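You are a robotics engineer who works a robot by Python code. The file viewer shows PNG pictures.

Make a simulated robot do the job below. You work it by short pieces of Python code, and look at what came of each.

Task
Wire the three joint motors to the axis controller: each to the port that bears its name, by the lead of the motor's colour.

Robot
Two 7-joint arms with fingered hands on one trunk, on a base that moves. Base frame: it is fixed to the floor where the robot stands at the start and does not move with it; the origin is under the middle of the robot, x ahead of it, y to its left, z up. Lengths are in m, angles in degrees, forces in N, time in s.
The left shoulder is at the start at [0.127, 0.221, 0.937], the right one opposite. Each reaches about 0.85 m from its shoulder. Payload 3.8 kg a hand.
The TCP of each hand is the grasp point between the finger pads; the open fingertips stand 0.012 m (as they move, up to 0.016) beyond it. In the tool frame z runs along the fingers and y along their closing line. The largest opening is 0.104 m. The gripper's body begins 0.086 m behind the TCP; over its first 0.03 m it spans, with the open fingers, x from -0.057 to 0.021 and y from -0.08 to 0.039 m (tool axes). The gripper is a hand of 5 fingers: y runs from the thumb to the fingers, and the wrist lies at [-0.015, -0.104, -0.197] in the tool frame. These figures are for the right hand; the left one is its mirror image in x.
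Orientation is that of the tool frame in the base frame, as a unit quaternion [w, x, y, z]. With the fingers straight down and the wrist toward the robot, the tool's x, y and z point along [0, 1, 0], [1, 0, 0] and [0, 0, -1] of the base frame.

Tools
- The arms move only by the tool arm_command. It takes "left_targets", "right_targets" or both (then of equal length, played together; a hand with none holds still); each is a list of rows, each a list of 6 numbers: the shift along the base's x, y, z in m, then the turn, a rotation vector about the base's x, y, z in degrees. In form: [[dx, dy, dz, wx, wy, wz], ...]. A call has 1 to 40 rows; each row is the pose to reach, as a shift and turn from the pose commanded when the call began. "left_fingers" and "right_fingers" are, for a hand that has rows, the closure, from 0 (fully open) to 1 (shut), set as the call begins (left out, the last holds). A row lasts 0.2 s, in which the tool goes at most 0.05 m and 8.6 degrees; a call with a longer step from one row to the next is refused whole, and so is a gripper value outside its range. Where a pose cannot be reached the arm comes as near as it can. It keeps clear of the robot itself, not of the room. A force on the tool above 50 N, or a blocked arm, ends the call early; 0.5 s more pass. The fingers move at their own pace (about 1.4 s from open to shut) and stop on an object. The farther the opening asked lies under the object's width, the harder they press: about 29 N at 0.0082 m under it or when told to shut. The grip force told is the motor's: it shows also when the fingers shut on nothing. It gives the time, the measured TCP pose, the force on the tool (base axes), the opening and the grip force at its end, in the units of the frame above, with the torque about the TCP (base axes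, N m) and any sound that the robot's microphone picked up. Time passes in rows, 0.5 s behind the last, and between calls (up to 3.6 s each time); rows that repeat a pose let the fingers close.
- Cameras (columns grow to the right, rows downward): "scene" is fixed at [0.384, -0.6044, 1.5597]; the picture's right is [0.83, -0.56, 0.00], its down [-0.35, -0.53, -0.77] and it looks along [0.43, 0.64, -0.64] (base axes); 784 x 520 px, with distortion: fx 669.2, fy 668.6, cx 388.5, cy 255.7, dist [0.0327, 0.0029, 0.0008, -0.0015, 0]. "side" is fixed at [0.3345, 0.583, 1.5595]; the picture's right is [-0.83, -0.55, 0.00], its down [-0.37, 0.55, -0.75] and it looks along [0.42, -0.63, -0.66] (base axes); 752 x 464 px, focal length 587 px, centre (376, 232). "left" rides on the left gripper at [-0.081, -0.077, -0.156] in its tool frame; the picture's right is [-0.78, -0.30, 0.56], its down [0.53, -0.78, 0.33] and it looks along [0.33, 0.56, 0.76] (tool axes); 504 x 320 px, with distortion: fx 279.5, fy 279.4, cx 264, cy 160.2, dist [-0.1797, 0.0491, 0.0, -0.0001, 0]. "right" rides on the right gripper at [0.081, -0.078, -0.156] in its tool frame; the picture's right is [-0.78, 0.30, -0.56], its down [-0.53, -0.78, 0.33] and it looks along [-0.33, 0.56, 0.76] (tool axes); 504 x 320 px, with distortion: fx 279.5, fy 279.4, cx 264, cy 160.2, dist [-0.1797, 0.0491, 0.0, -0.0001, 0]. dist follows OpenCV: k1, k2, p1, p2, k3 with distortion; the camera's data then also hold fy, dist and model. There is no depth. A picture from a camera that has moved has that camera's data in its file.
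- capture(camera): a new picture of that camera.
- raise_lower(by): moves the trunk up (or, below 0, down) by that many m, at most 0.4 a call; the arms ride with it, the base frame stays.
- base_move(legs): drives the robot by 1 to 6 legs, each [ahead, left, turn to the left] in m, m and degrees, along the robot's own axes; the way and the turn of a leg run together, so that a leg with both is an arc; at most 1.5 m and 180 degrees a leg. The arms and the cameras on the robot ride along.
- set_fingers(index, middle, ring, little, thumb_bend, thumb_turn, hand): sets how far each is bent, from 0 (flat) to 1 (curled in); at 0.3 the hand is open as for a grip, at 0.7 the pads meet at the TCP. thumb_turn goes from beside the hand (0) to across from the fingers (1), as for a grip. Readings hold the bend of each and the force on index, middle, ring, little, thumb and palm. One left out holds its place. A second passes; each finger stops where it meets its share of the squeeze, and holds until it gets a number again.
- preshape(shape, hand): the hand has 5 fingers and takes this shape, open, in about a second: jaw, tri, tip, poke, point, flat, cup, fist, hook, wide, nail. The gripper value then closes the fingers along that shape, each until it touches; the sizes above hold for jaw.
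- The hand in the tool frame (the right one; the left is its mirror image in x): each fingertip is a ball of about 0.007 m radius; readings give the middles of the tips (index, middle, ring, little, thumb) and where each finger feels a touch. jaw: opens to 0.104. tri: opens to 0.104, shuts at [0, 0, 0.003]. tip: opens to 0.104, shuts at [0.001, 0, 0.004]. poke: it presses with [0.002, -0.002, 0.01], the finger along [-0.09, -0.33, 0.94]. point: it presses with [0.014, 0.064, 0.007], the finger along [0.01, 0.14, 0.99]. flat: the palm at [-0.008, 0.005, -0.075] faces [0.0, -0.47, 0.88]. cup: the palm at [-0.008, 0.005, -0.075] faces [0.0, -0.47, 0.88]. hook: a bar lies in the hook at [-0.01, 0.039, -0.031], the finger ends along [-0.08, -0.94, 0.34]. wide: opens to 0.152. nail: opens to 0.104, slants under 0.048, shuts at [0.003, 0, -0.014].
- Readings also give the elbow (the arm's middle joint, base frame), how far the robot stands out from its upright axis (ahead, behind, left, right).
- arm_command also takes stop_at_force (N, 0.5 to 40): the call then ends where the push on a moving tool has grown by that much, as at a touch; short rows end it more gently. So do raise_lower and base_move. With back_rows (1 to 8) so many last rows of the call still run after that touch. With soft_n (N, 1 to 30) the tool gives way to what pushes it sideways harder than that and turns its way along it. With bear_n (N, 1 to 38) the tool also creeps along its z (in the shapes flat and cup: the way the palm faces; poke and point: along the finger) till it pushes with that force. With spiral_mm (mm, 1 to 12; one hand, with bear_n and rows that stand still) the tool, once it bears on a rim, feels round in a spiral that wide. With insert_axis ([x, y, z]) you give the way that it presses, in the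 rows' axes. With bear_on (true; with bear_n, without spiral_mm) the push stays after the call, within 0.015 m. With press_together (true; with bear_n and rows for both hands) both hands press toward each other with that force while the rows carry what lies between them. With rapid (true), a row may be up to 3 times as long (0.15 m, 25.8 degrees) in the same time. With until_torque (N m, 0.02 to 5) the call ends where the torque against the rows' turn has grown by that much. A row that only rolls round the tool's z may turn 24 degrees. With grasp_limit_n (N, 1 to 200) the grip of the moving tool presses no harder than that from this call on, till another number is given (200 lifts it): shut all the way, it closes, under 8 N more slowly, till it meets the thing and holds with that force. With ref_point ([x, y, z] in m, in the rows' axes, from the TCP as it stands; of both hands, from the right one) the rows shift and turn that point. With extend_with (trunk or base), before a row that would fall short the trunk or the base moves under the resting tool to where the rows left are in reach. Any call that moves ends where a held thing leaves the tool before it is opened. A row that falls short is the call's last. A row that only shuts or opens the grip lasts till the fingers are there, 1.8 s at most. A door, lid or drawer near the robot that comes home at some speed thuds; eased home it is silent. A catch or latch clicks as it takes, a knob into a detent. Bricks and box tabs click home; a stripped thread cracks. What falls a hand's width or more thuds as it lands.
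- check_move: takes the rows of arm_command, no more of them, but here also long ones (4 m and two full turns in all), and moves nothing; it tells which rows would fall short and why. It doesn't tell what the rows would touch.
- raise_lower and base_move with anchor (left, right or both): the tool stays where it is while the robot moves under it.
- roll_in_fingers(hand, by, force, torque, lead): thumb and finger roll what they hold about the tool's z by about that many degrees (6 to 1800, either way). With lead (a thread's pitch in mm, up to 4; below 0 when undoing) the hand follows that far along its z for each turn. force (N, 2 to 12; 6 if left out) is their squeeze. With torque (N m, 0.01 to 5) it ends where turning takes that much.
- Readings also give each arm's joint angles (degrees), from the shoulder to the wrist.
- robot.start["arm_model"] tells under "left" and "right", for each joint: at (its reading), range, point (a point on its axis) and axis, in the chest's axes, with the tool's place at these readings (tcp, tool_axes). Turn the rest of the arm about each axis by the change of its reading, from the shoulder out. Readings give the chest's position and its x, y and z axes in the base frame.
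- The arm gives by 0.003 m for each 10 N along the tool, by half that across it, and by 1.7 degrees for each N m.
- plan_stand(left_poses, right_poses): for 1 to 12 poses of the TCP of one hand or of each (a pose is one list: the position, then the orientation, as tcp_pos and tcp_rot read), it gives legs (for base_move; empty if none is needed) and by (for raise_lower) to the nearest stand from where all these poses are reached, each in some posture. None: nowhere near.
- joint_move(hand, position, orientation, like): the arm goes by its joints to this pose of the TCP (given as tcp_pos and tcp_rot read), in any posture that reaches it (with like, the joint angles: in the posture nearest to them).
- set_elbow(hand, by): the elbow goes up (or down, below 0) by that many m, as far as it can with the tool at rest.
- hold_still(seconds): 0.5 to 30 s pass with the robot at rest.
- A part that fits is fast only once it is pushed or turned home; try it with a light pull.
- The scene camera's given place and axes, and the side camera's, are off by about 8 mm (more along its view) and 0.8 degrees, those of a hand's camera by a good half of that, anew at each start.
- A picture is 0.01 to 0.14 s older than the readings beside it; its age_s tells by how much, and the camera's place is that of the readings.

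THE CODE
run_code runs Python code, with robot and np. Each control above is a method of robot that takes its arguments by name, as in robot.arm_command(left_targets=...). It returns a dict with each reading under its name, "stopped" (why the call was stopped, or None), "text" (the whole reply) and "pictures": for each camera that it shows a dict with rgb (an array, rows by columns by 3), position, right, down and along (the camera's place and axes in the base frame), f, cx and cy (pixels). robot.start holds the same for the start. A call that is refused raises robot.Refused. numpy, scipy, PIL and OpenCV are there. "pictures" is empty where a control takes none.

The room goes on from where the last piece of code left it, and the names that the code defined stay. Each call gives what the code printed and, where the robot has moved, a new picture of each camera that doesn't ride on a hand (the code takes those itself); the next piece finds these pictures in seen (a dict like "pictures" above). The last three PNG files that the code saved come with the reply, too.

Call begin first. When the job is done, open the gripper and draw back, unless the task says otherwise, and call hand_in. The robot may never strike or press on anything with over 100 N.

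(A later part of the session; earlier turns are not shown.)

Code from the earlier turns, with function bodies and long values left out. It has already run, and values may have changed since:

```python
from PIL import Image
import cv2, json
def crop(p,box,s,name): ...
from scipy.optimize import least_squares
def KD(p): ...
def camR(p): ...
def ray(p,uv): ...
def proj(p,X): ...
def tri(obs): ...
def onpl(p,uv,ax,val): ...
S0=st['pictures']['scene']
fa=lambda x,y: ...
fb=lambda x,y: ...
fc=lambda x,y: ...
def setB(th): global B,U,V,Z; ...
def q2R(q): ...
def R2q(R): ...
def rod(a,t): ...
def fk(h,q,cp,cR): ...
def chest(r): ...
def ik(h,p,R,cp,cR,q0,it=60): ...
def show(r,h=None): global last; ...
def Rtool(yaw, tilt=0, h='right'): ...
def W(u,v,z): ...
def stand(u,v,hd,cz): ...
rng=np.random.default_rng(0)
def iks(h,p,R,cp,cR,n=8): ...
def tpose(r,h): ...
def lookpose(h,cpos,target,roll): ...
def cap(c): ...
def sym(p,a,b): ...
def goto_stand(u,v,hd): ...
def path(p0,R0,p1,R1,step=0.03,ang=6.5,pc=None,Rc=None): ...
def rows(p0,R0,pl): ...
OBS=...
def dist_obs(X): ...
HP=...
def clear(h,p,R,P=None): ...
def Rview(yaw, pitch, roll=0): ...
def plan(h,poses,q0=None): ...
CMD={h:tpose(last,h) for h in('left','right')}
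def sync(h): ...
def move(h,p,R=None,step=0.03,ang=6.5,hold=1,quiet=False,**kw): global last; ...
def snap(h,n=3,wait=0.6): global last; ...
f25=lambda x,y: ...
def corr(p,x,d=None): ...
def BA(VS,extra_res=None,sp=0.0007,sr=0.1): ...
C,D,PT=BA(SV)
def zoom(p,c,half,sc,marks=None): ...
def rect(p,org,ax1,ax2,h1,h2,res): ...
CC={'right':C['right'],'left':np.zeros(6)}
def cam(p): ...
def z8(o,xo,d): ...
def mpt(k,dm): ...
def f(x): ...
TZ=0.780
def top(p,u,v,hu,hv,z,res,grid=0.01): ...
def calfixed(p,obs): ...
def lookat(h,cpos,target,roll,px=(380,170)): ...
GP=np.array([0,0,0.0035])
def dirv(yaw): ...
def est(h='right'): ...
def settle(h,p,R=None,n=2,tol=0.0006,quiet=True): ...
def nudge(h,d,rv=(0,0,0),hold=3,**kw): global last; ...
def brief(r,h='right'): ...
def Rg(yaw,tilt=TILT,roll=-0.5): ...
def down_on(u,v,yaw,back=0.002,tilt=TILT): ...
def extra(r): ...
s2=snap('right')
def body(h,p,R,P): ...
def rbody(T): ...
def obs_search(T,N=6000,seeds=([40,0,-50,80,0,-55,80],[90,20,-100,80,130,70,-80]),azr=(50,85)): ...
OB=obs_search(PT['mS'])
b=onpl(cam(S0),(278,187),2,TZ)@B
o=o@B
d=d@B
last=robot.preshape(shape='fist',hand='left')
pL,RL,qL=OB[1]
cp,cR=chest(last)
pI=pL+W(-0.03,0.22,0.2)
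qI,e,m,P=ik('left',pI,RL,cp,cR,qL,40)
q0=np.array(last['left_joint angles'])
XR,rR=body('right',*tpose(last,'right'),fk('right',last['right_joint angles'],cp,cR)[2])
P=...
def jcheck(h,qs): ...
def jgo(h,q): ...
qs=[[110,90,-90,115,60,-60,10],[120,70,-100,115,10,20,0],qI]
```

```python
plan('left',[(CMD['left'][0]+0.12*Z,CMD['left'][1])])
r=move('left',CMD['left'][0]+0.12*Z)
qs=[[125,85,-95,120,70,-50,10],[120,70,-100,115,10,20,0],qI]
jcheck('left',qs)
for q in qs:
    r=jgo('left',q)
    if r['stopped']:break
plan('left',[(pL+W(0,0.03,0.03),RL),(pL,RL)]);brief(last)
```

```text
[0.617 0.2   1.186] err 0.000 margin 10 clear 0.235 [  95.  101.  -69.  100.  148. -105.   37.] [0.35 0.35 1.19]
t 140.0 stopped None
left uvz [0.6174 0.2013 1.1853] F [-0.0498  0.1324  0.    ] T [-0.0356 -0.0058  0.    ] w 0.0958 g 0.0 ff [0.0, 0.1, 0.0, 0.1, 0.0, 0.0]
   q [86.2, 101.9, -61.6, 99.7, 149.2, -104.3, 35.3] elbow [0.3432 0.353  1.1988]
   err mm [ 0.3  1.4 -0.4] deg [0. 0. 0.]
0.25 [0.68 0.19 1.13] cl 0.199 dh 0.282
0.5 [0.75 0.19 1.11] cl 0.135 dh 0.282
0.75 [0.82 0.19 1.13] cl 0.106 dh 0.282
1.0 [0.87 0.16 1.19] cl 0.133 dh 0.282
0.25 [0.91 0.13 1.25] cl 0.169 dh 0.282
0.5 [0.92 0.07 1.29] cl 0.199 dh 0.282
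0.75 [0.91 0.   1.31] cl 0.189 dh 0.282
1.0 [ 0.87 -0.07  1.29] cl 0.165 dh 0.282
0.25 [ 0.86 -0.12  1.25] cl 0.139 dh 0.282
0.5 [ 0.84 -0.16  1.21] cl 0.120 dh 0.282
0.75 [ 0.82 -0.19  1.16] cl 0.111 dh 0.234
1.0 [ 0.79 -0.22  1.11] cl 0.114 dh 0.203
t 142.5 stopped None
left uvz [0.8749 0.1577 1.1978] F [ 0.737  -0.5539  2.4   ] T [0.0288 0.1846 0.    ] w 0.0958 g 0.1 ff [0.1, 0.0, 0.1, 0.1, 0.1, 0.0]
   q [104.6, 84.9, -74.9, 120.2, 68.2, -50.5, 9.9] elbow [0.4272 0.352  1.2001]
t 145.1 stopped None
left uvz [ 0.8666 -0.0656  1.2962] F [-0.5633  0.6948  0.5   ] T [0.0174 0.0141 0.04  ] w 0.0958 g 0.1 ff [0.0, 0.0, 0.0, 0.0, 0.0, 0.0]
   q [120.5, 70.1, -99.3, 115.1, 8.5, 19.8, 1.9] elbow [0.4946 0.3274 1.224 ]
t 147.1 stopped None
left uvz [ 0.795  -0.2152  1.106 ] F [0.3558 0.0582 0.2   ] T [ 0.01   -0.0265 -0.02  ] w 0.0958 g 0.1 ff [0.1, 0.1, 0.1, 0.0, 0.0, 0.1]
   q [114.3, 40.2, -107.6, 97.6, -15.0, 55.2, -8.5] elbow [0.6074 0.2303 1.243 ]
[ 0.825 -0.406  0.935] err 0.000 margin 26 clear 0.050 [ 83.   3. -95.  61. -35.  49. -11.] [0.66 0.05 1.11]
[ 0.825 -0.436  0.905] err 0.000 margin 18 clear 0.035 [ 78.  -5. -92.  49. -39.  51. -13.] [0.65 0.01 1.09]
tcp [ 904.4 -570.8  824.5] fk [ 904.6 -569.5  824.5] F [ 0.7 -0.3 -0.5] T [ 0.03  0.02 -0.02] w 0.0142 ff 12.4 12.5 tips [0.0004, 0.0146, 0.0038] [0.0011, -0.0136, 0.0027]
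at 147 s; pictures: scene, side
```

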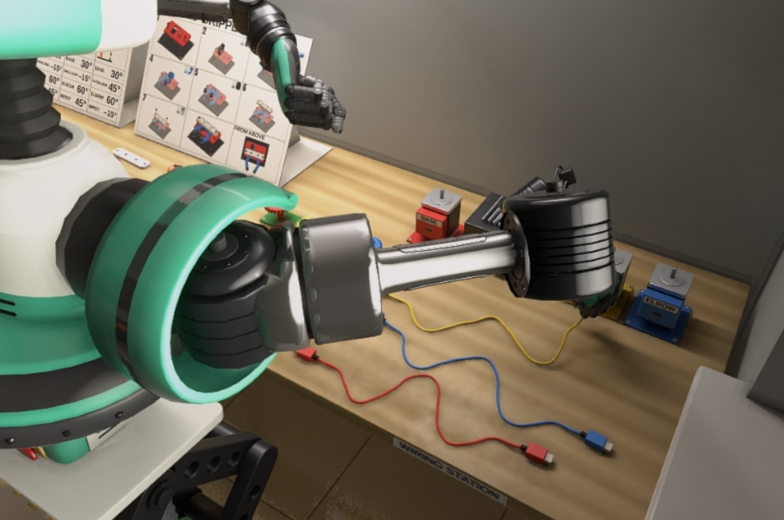

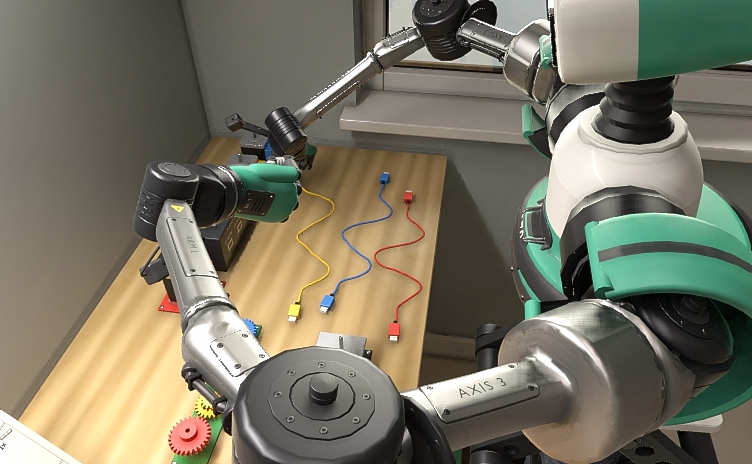

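```python
r=move('left',pL+W(0,0.03,0.03),RL,step=0.02)
if not r['stopped']: r=move('left',pL+W(0,0.005,0.005),RL,step=0.008,stop_at_force=5)
sL=snap('left');sR=snap('right');brief(last)
crop(sL,(0,0,504,320),2.5,'a.png')
```

```text
t 150.3 stopped None
left uvz [ 0.8246 -0.4075  0.936 ] F [-0.0404 -1.2994 -0.2   ] T [ 0.0091 -0.0041  0.01  ] w 0.0958 g 0.0 ff [0.0, 0.0, 0.1, 0.0, 0.1, 0.0]
   q [90.0, 1.6, -107.1, 60.7, -17.2, 46.0, -18.6] elbow [0.6647 0.0429 1.137 ]
   err mm [-0.3 -1.6  0.6] deg [-0.14  0.15  0.05]
t 152.2 stopped None
left uvz [ 0.8247 -0.4321  0.9115] F [ 0.3887  0.3727 -0.6   ] T [-0.0058  0.0356 -0.01  ] w 0.0958 g 0.1 ff [0.0, 0.0, 0.0, 0.0, 0.0, 0.0]
   q [85.4, -4.2, -105.4, 52.0, -20.1, 47.6, -19.4] elbow [0.6558 0.0151 1.1156]
   err mm [-0.2 -1.1  1.1] deg [-0.07  0.14  0.17]
tcp [ 904.4 -570.8  824.4] fk [ 904.7 -568.8  823.3] F [ 0.4  0.2 -0.2] T [-0.01 -0.    0.  ] w 0.0142 ff 12.2 12.3 tips [0.0004, 0.0146, 0.0038] [0.0001, -0.0138, 0.0031]
at 153 s; pictures: scene, side, a.png
```

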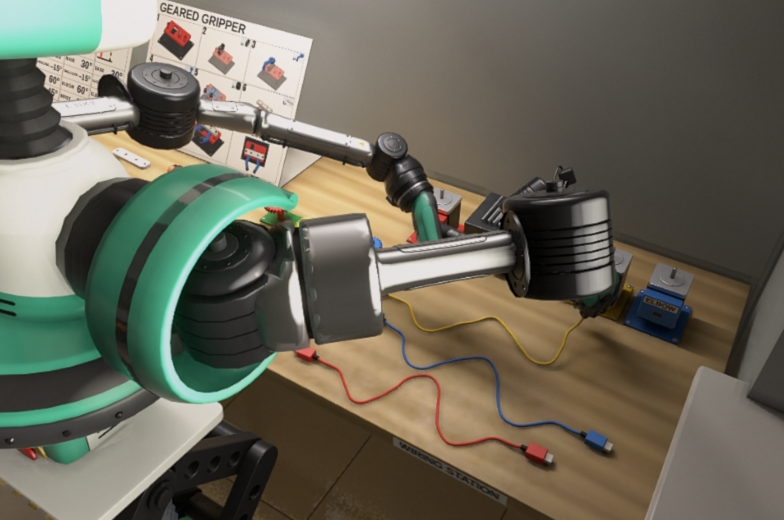

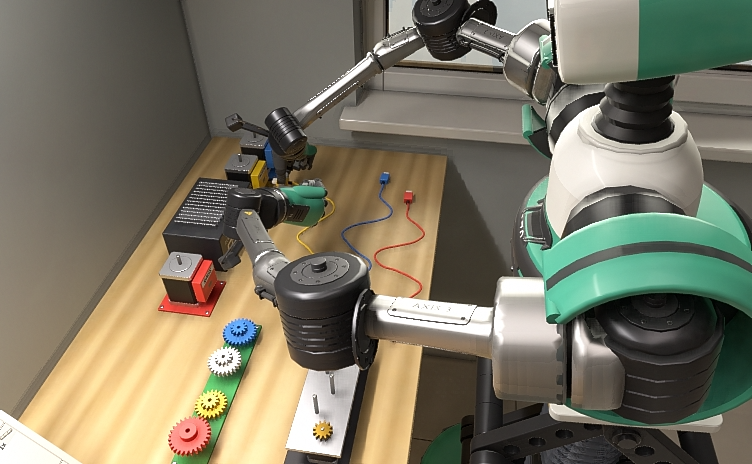

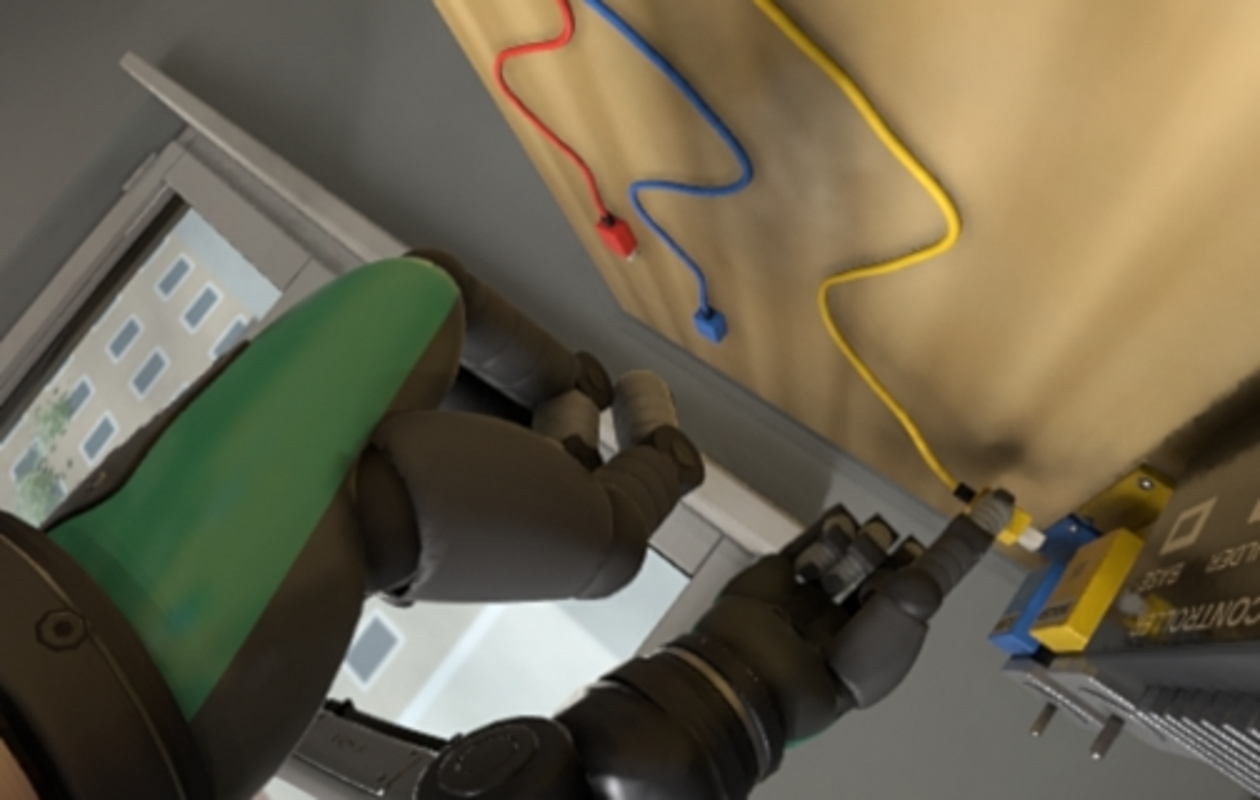

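```python
def pnp(s,obs,sp=0.0008,sr=0.15,mount=False):
    ks=list(obs);X=np.array([PT[k] for k in ks]);uv=np.array([obs[k] for k in ks])
    if mount: g=lambda x:corr(s,x);sp,sr=0.005,0.6
    else: g=lambda x:corr(s,CC[s['h']],x)
    f=lambda x:np.r_[(proj(g(x),X)-uv).ravel()/0.35,x[:3]/sp,x[3:]/np.radians(sr)]
    o=least_squares(f,np.zeros(6),x_scale=.001,loss='soft_l1');print('pnp',(o.x[:3]*1000 if mount else o.x[:3]@B*1000).round(1),np.degrees(o.x[3:]).round(2),dict(zip(ks,np.linalg.norm(o.fun[:-6].reshape(-1,2)*.35,axis=1).round(1).tolist())))
    if mount:CC[s['h']]=o.x
    else:s['d']=o.x
c25=lambda d:{k:f25(*v) for k,v in d.items()}
pnp(sL,c25(dict(pB=(1189,526),yFL=(1146,483),bFL=(1074,527),shY=(1096,753),shB=(1036,732),mS=(1078,567))),mount=True)
pnp(s2,c25(dict(shY=(340,231),shB=(546,8),yBL=(154,477),yFL=(425,615),cR=(199,584),bFL=(555,361),bFR=(626,229),yFR=(530,411))))
def sideview(s,T,sc=8,hu=0.04,hz=0.022):
    res=0.001/sc;c=T-0.025*U
    im=rect(cam(s),c,-U,-Z,hu,hz,res).copy();return im
def topview(s,T,sc=8,hu=0.04,hv=0.022):
    res=0.001/sc;c=T-0.025*U+0.003*Z
    return rect(cam(s),c,-U,V,hu,hv,res).copy()
T=PT['mS']
Image.fromarray(np.vstack([sideview(sL,T,12),topview(s2,T,12)])).save('a.png')
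```

```text
pnp [ 2.1  4.4 -1.1] [-0.33  0.39  0.1 ] {'pB': 0.1, 'yFL': 0.2, 'bFL': 0.1, 'shY': 0.0, 'shB': 0.2, 'mS': 1.1}
pnp [ 1.7 -0.  -1.4] [ 0.04 -0.08  0.04] {'shY': 0.1, 'shB': 0.5, 'yBL': 0.4, 'yFL': 0.4, 'cR': 0.6, 'bFL': 0.6, 'bFR': 0.7, 'yFR': 0.9}
at 153 s; pictures: a.png
```

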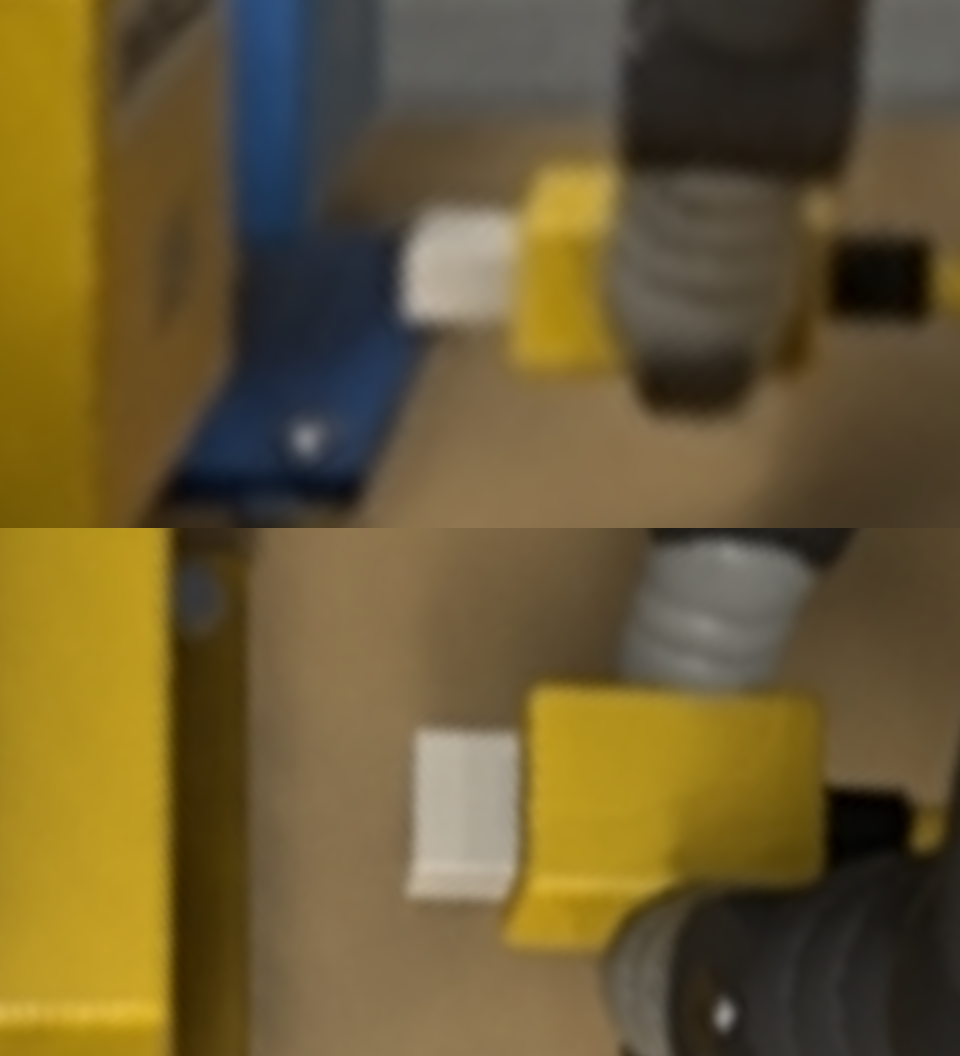

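```python
DM=np.array([.0243,.0177,.0118,.010,.012,.006,.009])
def wire(Pc,Rp):
    L,Wd,H,l,w,h,bl=DM;E=[]
    for (x0,x1,a,b) in((-L/2,L/2,Wd/2,H/2),(L/2,L/2+l,w/2,h/2)):
        c=[(a,b),(-a,b),(-a,-b),(a,-b)]
        for i in range(4):
            E+= [[(x0,*c[i]),(x1,*c[i])],[(x0,*c[i]),(x0,*c[(i+1)%4])],[(x1,*c[i]),(x1,*c[(i+1)%4])]]
    return Pc+np.array(E)@Rp.T
def draw(im,p,E,org,ax1,ax2,h1,h2,res,col):
    n=np.cross(ax1,ax2);o=p['position']
    for e in E:
        q=[]
        for X in e:
            Y=o+(X-o)*((org-o)@n)/((X-o)@n);q.append((int(round((((Y-org)@ax1+h1)/res-.5)*16)),int(round((((Y-org)@ax2+h2)/res-.5)*16))))
        cv2.line(im,q[0],q[1],col,1,cv2.LINE_AA,4)
def sock(T,w=.0069,h=.0038):
    c=[T+a*w*V+b*h*Z for a,b in((1,1),(-1,1),(-1,-1),(1,-1))];return [[c[i],c[(i+1)%4]] for i in range(4)]
def both(sL,sR,T,gap,sc=12,name='a.png',gain=1.0):
    Pc=T-(gap+DM[3]+DM[0]/2)*U;E=wire(Pc,B);res=0.001/sc;c=T-(0.012+gap/2)*U;out=[]
    for s,org,a1,a2 in((sL,c,-U,-Z),(sR,c+0.003*Z,-U,V)):
        p=cam(s);im=rect(p,org,a1,a2,.031,.02,res).copy();im=np.clip(im*gain,0,255).astype(np.uint8);im2=im.copy()
        draw(im2,p,E,org,a1,a2,.031,.02,res,(255,0,255));draw(im2,p,sock(T),org,a1,a2,.031,.02,res,(0,255,0));out.append(np.hstack([im,im2]))
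    Image.fromarray(np.vstack(out)).save(name)
def tiles(s,ks,name='b.png',sc=10,hw=9):
    ims=[];s['tile']={}
    for k in ks:
        c=proj(cam(s),PT[k])[0];im,o=zoom(s,c,(hw,hw),sc);q=(c-o+.5)*sc;s['tile'][k]=c
        cv2.drawMarker(im,tuple(q.round().astype(int).tolist()),(255,0,255),0,12,1);cv2.putText(im,k,(3,14),0,.5,(255,255,255),1);ims.append(im)
    Image.fromarray(np.hstack(ims)).save(name)
def adjust(du=0,dv=0,dz=0,yaw=0,pitch=0,roll=0,**kw):
    p,R=CMD['right'];tipv=R@GP+0.024*U-0.003*Z
    dR=rod(Z,np.radians(yaw))@rod(-V,np.radians(pitch))@rod(U,np.radians(roll))
    r=move('right',p+tipv-dR@tipv+W(du,dv,dz)/1000,dR@R,step=0.004,ang=1.5,hold=2,quiet=True,**kw);brief(r);return r
r=adjust(du=14,dv=-0.6,dz=0.3,yaw=1.6,pitch=-1.6,stop_at_force=3)
sL=snap('left');sR=snap('right');both(sL,sR,T,0.004);tiles(sR,['shY','yBL','yFL','cR','bFL','bFR']);tiles(sL,['shY','yFL','bFL','pB','mS'],'c.png')
```

```text
tcp [ 919.8 -571.2  826.2] fk [ 918.2 -570.3  823.9] F [-0.  -0.5 -0.5] T [-0.03  0.    0.01] w 0.0142 ff 12.1 12.3 tips [0.0004, 0.0146, 0.0038] [0.0001, -0.0138, 0.0031]
at 156 s; pictures: scene, side, a.png, b.png, c.png
```

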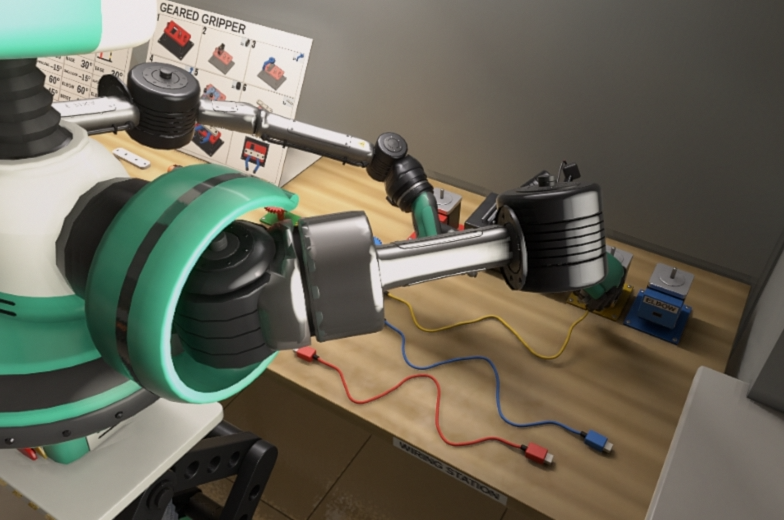

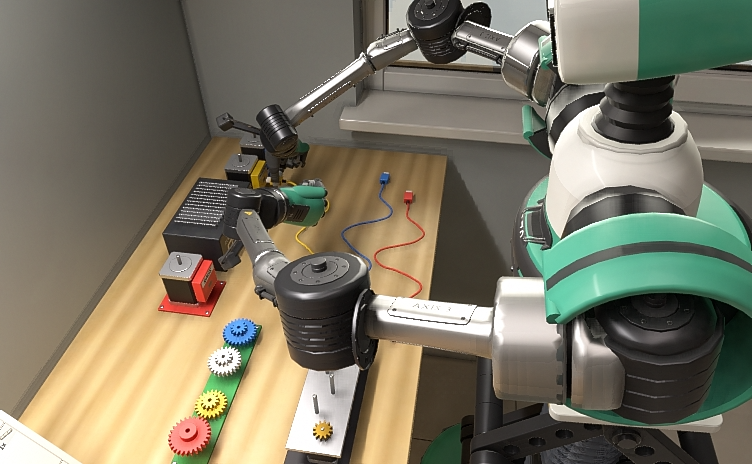

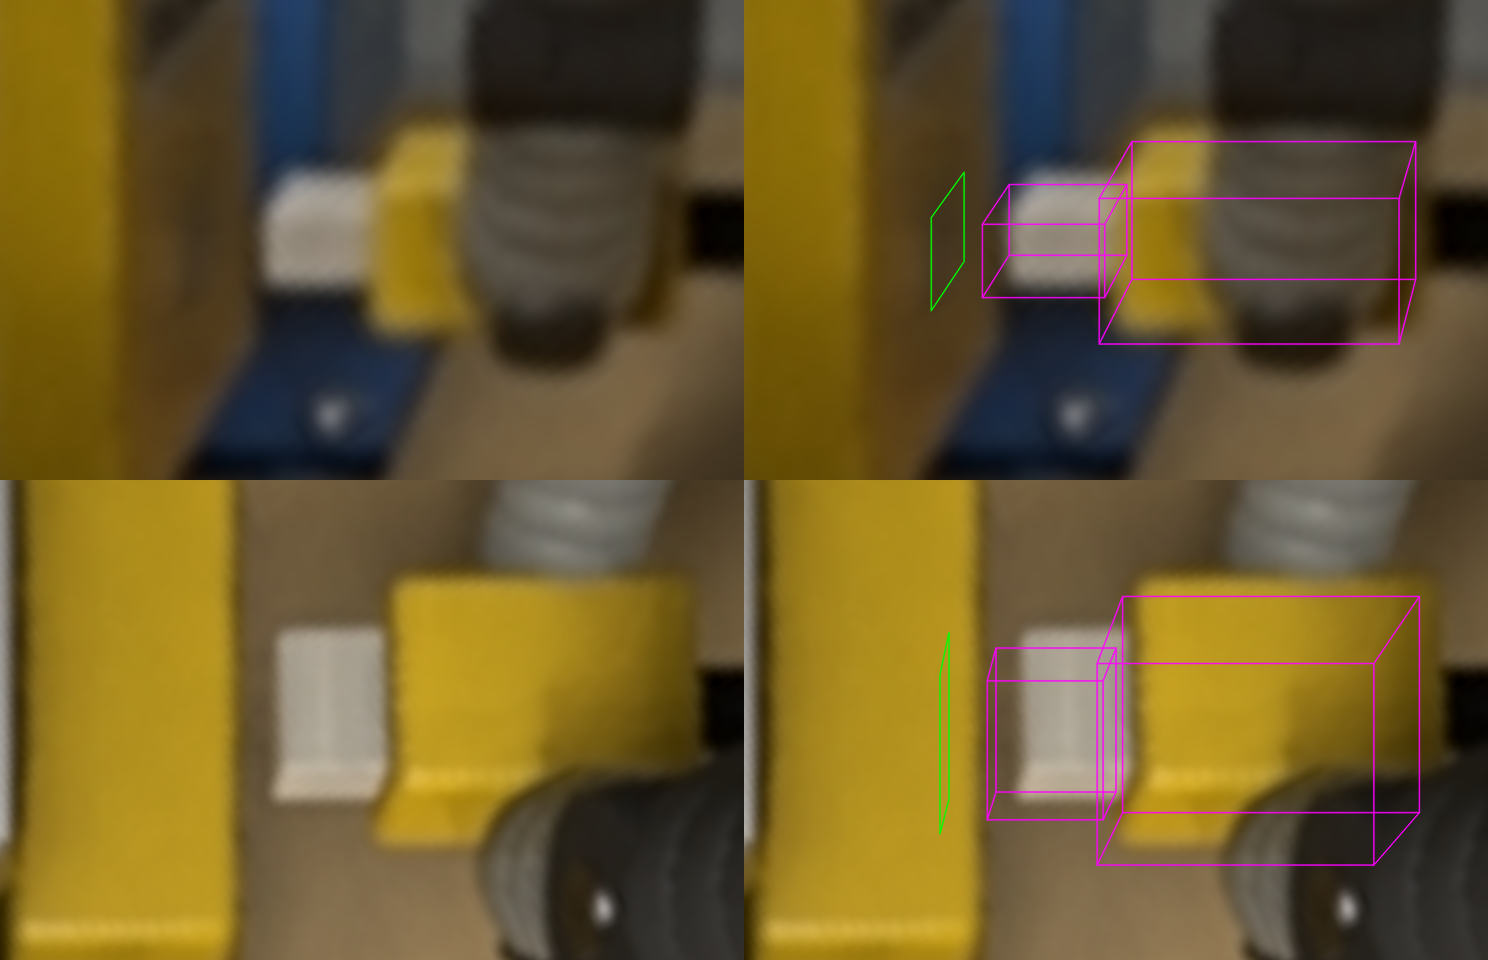

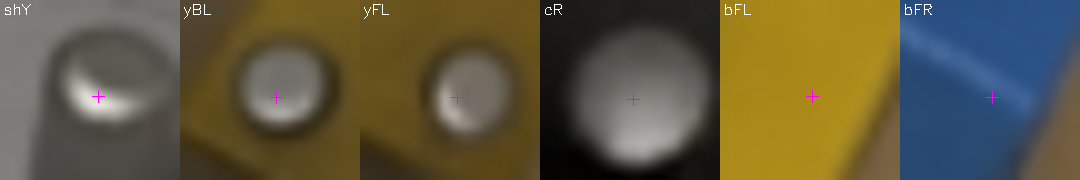

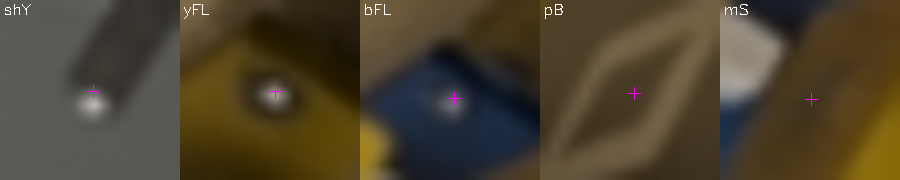

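```python
def pnpt(s,off,**kw): pnp(s,{k:s['tile'][k]+np.array(v)/10 for k,v in off.items()},**kw)
pnpt(sR,dict(shY=(16,-19),yBL=(6,-11),yFL=(13,-3),cR=(8,-5)))
pnpt(sL,dict(shY=(0,11),yFL=(0,2),bFL=(-3,4),pB=(-5,-2)))
both(sL,sR,T,0.006,name='b.png')
r=adjust(dv=0.5)
def push(dist,f,step=0.001,**kw):
    r=move('right',CMD['right'][0]+dist*U,step=step,hold=1,quiet=True,stop_at_force=f,**kw);brief(r);return r
r=push(0.011,3)
sL=snap('left');sR=snap('right');brief(last);both(sL,sR,T,-0.004)
```

```text
pnp [ 0.4  0.4 -1.4] [ 0.01 -0.02  0.02] {'shY': 0.1, 'yBL': 0.3, 'yFL': 0.3, 'cR': 0.1}
pnp [ 0.3 -0.3 -0.3] [ 0.1   0.03 -0.12] {'shY': 0.6, 'yFL': 0.2, 'bFL': 0.2, 'pB': 0.3}
tcp [ 917.9 -571.1  826.5] fk [ 917.9 -570.7  824.7] F [-0.5  0.1  0.1] T [ 0.01 -0.02  0.  ] w 0.0142 ff 12.1 12.2 tips [0.0004, 0.0146, 0.0038] [0.0001, -0.0138, 0.0031]
   TEXT ['stopped in row 11 (right hand): force stop']
tcp [ 927.5 -571.9  825.2] fk [ 926.7 -570.5  824.8] F [-2.6  0.2 -0.3] T [ 0.02 -0.01  0.  ] w 0.013 ff 15.4 16.1 tips [-0.0003, 0.0125, 0.0033] [0.0001, -0.0138, 0.0031]
   TEXT ['stopped in row 11 (right hand): force stop']
tcp [ 927.4 -572.1  825.2] fk [ 926.5 -570.5  824.9] F [-1.   2.  -0.9] T [0.   0.01 0.01] w 0.013 ff 12.5 13.2 tips [0.0007, 0.0127, 0.0035] [0.0014, -0.0143, 0.0024]
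at 161 s; pictures: scene, side, b.png, a.png
```

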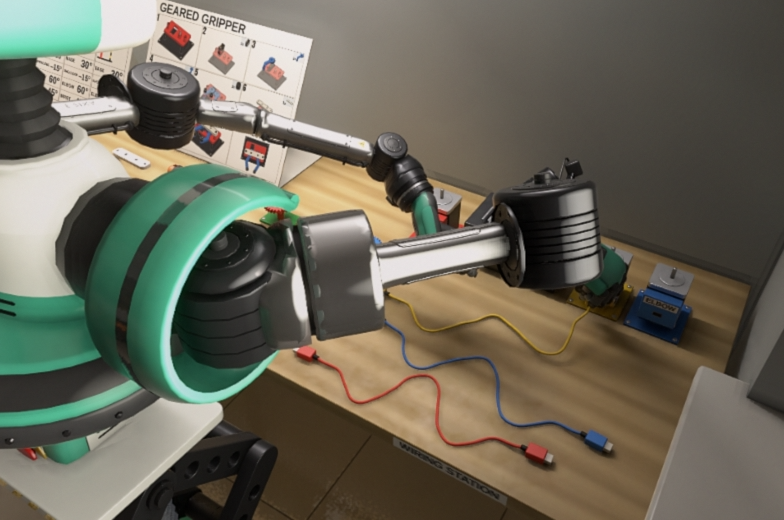

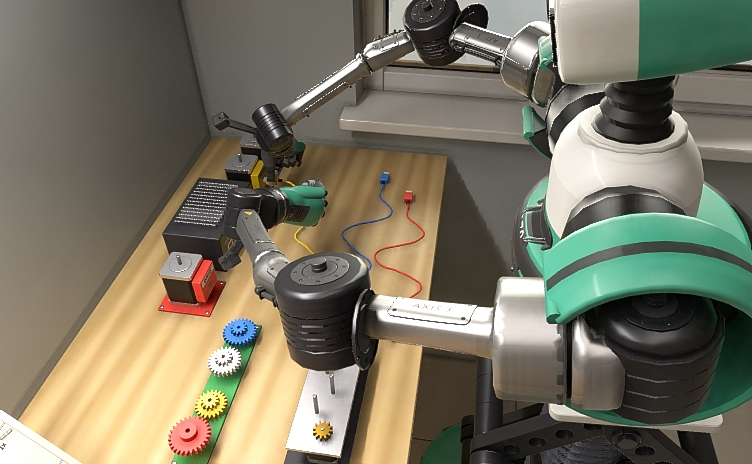

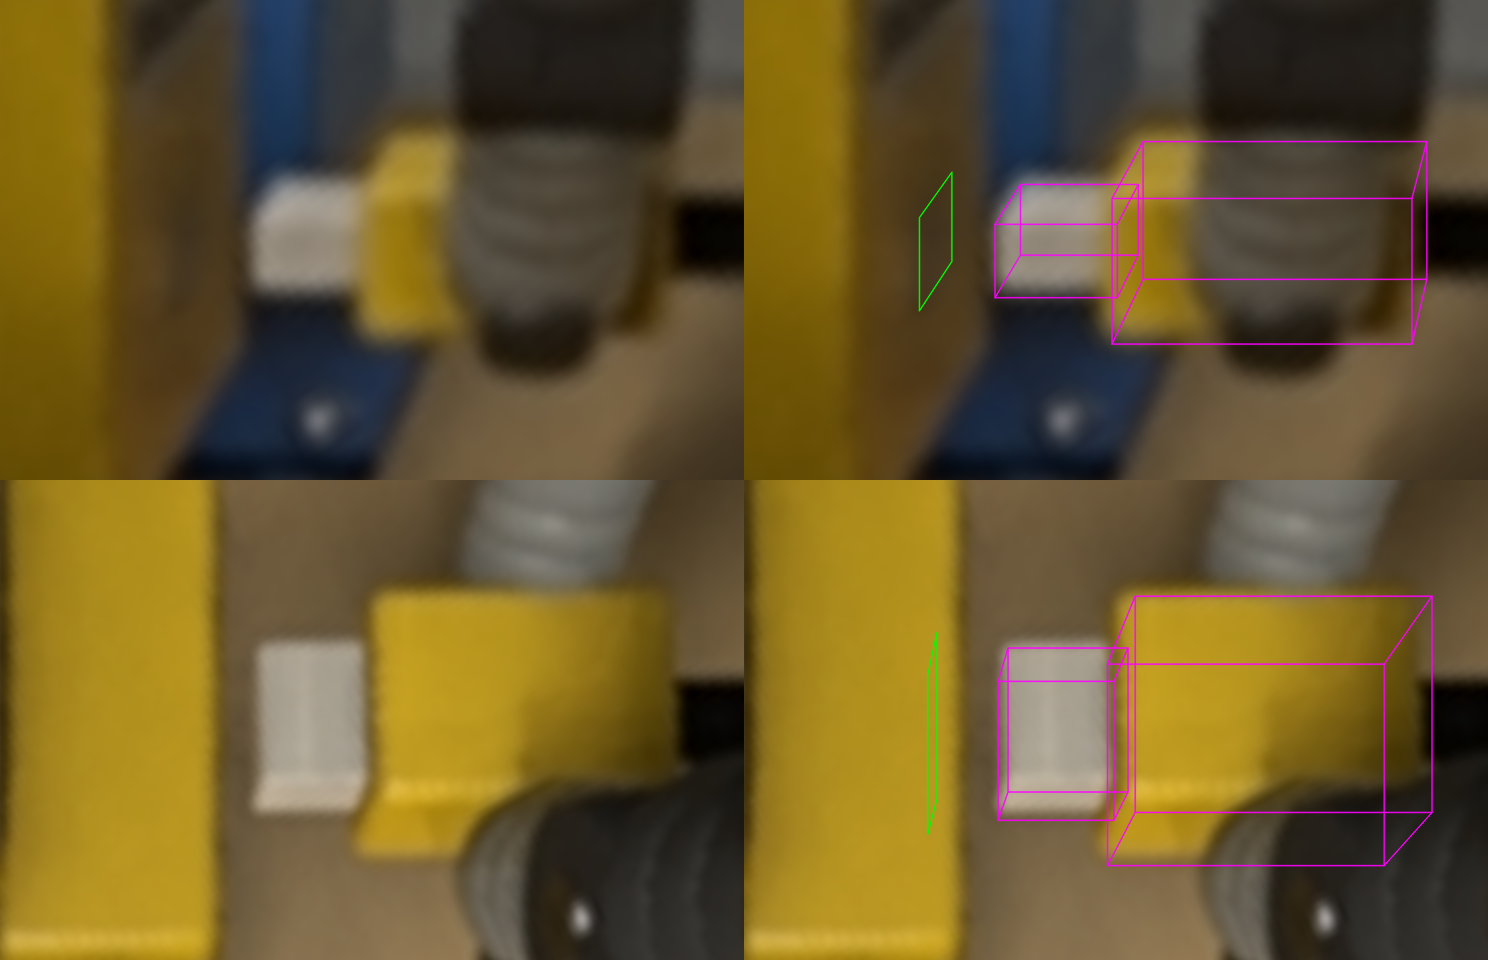

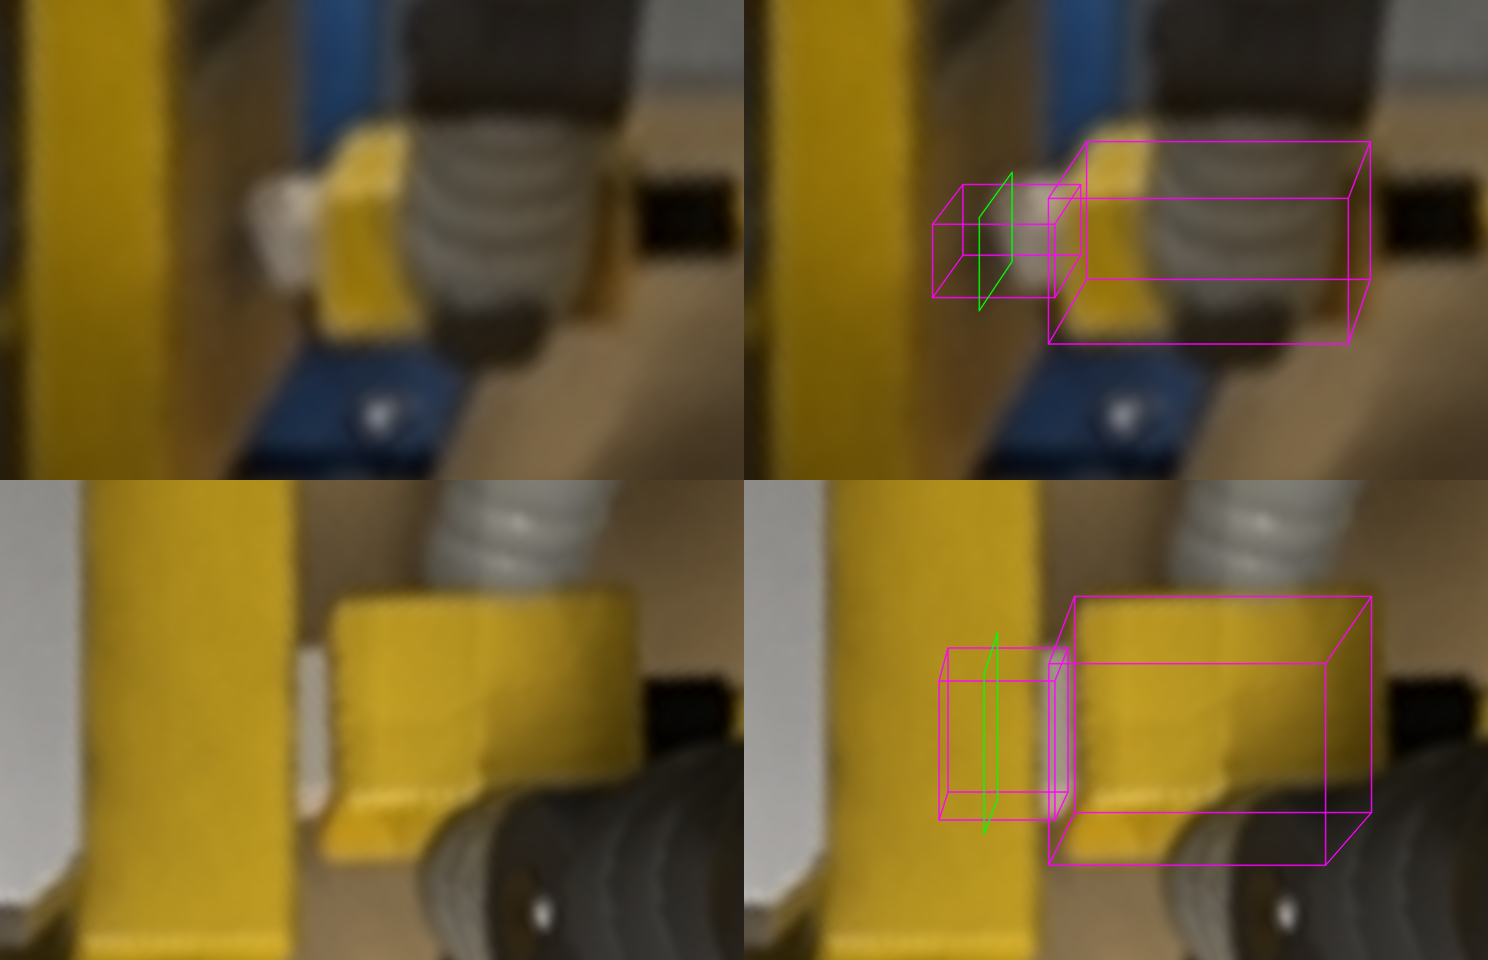

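```python
r=adjust(dv=0.8,dz=-1.0)
r=push(0.006,7,step=0.0008)
sL=snap('left');sR=snap('right');brief(last);both(sL,sR,T,-0.008)
```

```text
tcp [ 926.7 -571.4  826.5] fk [ 926.3 -569.1  824.1] F [-2.  -0.2  0.5] T [-0.02 -0.01 -0.02] w 0.013 ff 12.8 12.5 tips [0.0007, 0.0127, 0.0035] [0.0014, -0.0143, 0.0024]
tcp [ 929.2 -571.4  824.8] fk [ 927.4 -571.1  825.6] F [-6.4 -0.1  0.5] T [ 0.04 -0.02 -0.02] w 0.0113 ff 28.8 28.5 tips [0.0007, 0.0127, 0.0035] [-0.001, -0.0125, 0.0027]
tcp [ 929.  -571.1  824.8] fk [ 927.4 -570.9  825.6] F [-6.7 -0.8  1.3] T [ 0.   -0.02 -0.02] w 0.0113 ff 28.0 28.0 tips [0.0007, 0.0132, 0.0031] [-0.0001, -0.0122, 0.0034]
at 165 s; pictures: scene, side, a.png
```

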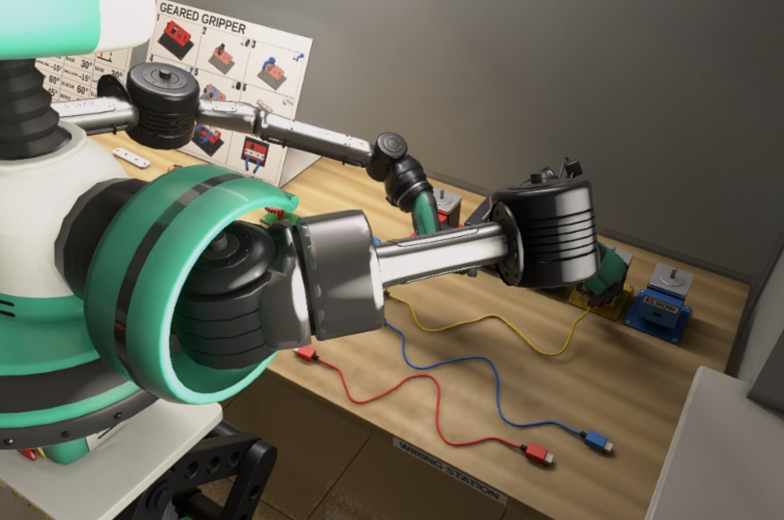

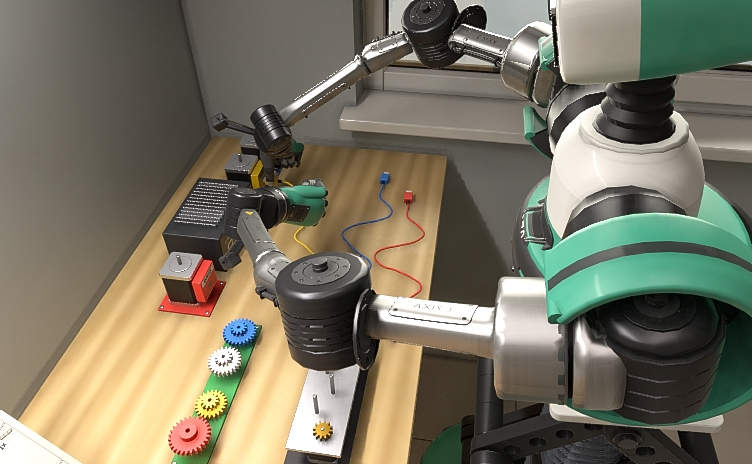

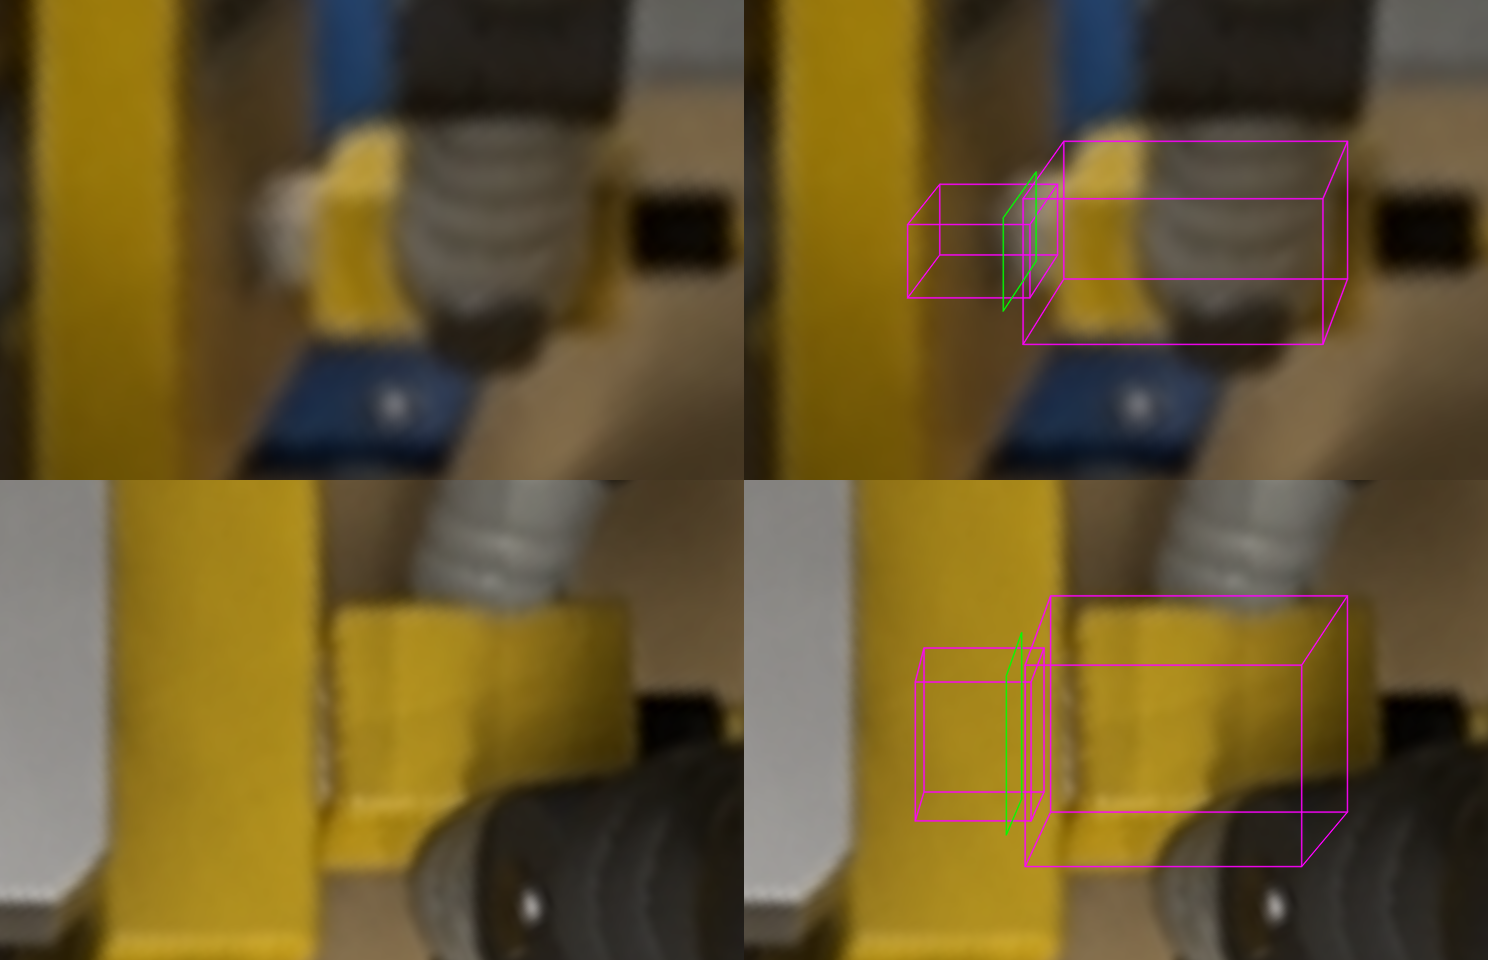

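```python
for i in range(6):
    r=nudge('right',0.0015*U,hold=3);brief(r)
    if -(np.array(r['right_force'])@U)>13 or 'click' in r['text']:break
sL=snap('left');sR=snap('right');brief(last);both(sL,sR,T,-0.010)
```

```text
tcp [ 929.9 -569.4  826.2] fk [ 927.5 -571.5  825.3] F [-7.4 -0.1  0.9] T [-0.01  0.03 -0.02] w 0.0113 ff 28.1 28.2 tips [0.0007, 0.0132, 0.0031] [-0.0001, -0.0122, 0.0034]
tcp [ 930.7 -571.6  824.5] fk [ 931.5 -571.9  826.6] F [-10.4  -0.3   1.8] T [0.   0.03 0.  ] w 0.0113 ff 28.3 28.2 tips [0.0013, 0.0132, 0.0042] [-0.0005, -0.0122, 0.0024]
tcp [ 932.6 -572.5  825.7] fk [ 932.6 -572.7  827.2] F [-11.4  -0.3   2. ] T [ 0.01  0.02 -0.01] w 0.0112 ff 27.9 28.2 tips [0.0013, 0.0132, 0.0042] [-0.0005, -0.0122, 0.0024]
tcp [ 934.5 -569.7  825.3] fk [ 934.9 -572.3  826.6] F [-9.2 -0.5  0.6] T [-0.02  0.01  0.  ] w 0.0112 ff 27.7 27.6 tips [0.0013, 0.0132, 0.0042] [-0.0003, -0.013, 0.0038]
   TEXT ['heard: snap']
tcp [ 934.9 -569.9  825.3] fk [ 935.5 -572.1  826.8] F [-11.5   1.4   0.8] T [-0.01  0.05 -0.01] w 0.0112 ff 26.9 28.4 tips [0.0013, 0.0132, 0.0042] [-0.0003, -0.013, 0.0038]
tcp [ 934.6 -571.5  825.1] fk [ 935.3 -571.6  825.6] F [-14.3   1.6   1.7] T [ 0.02  0.07 -0.03] w 0.0113 ff 26.8 28.6 tips [0.0017, 0.0131, 0.0026] [-0.0003, -0.013, 0.0038]
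tcp [ 934.5 -571.6  825. ] fk [ 935.3 -571.5  825.6] F [-14.7   1.1   1.1] T [-0.01  0.04 -0.04] w 0.0114 ff 26.6 28.6 tips [0.0017, 0.0131, 0.0026] [-0.0003, -0.013, 0.0038]
at 170 s; pictures: scene, side, a.png
```

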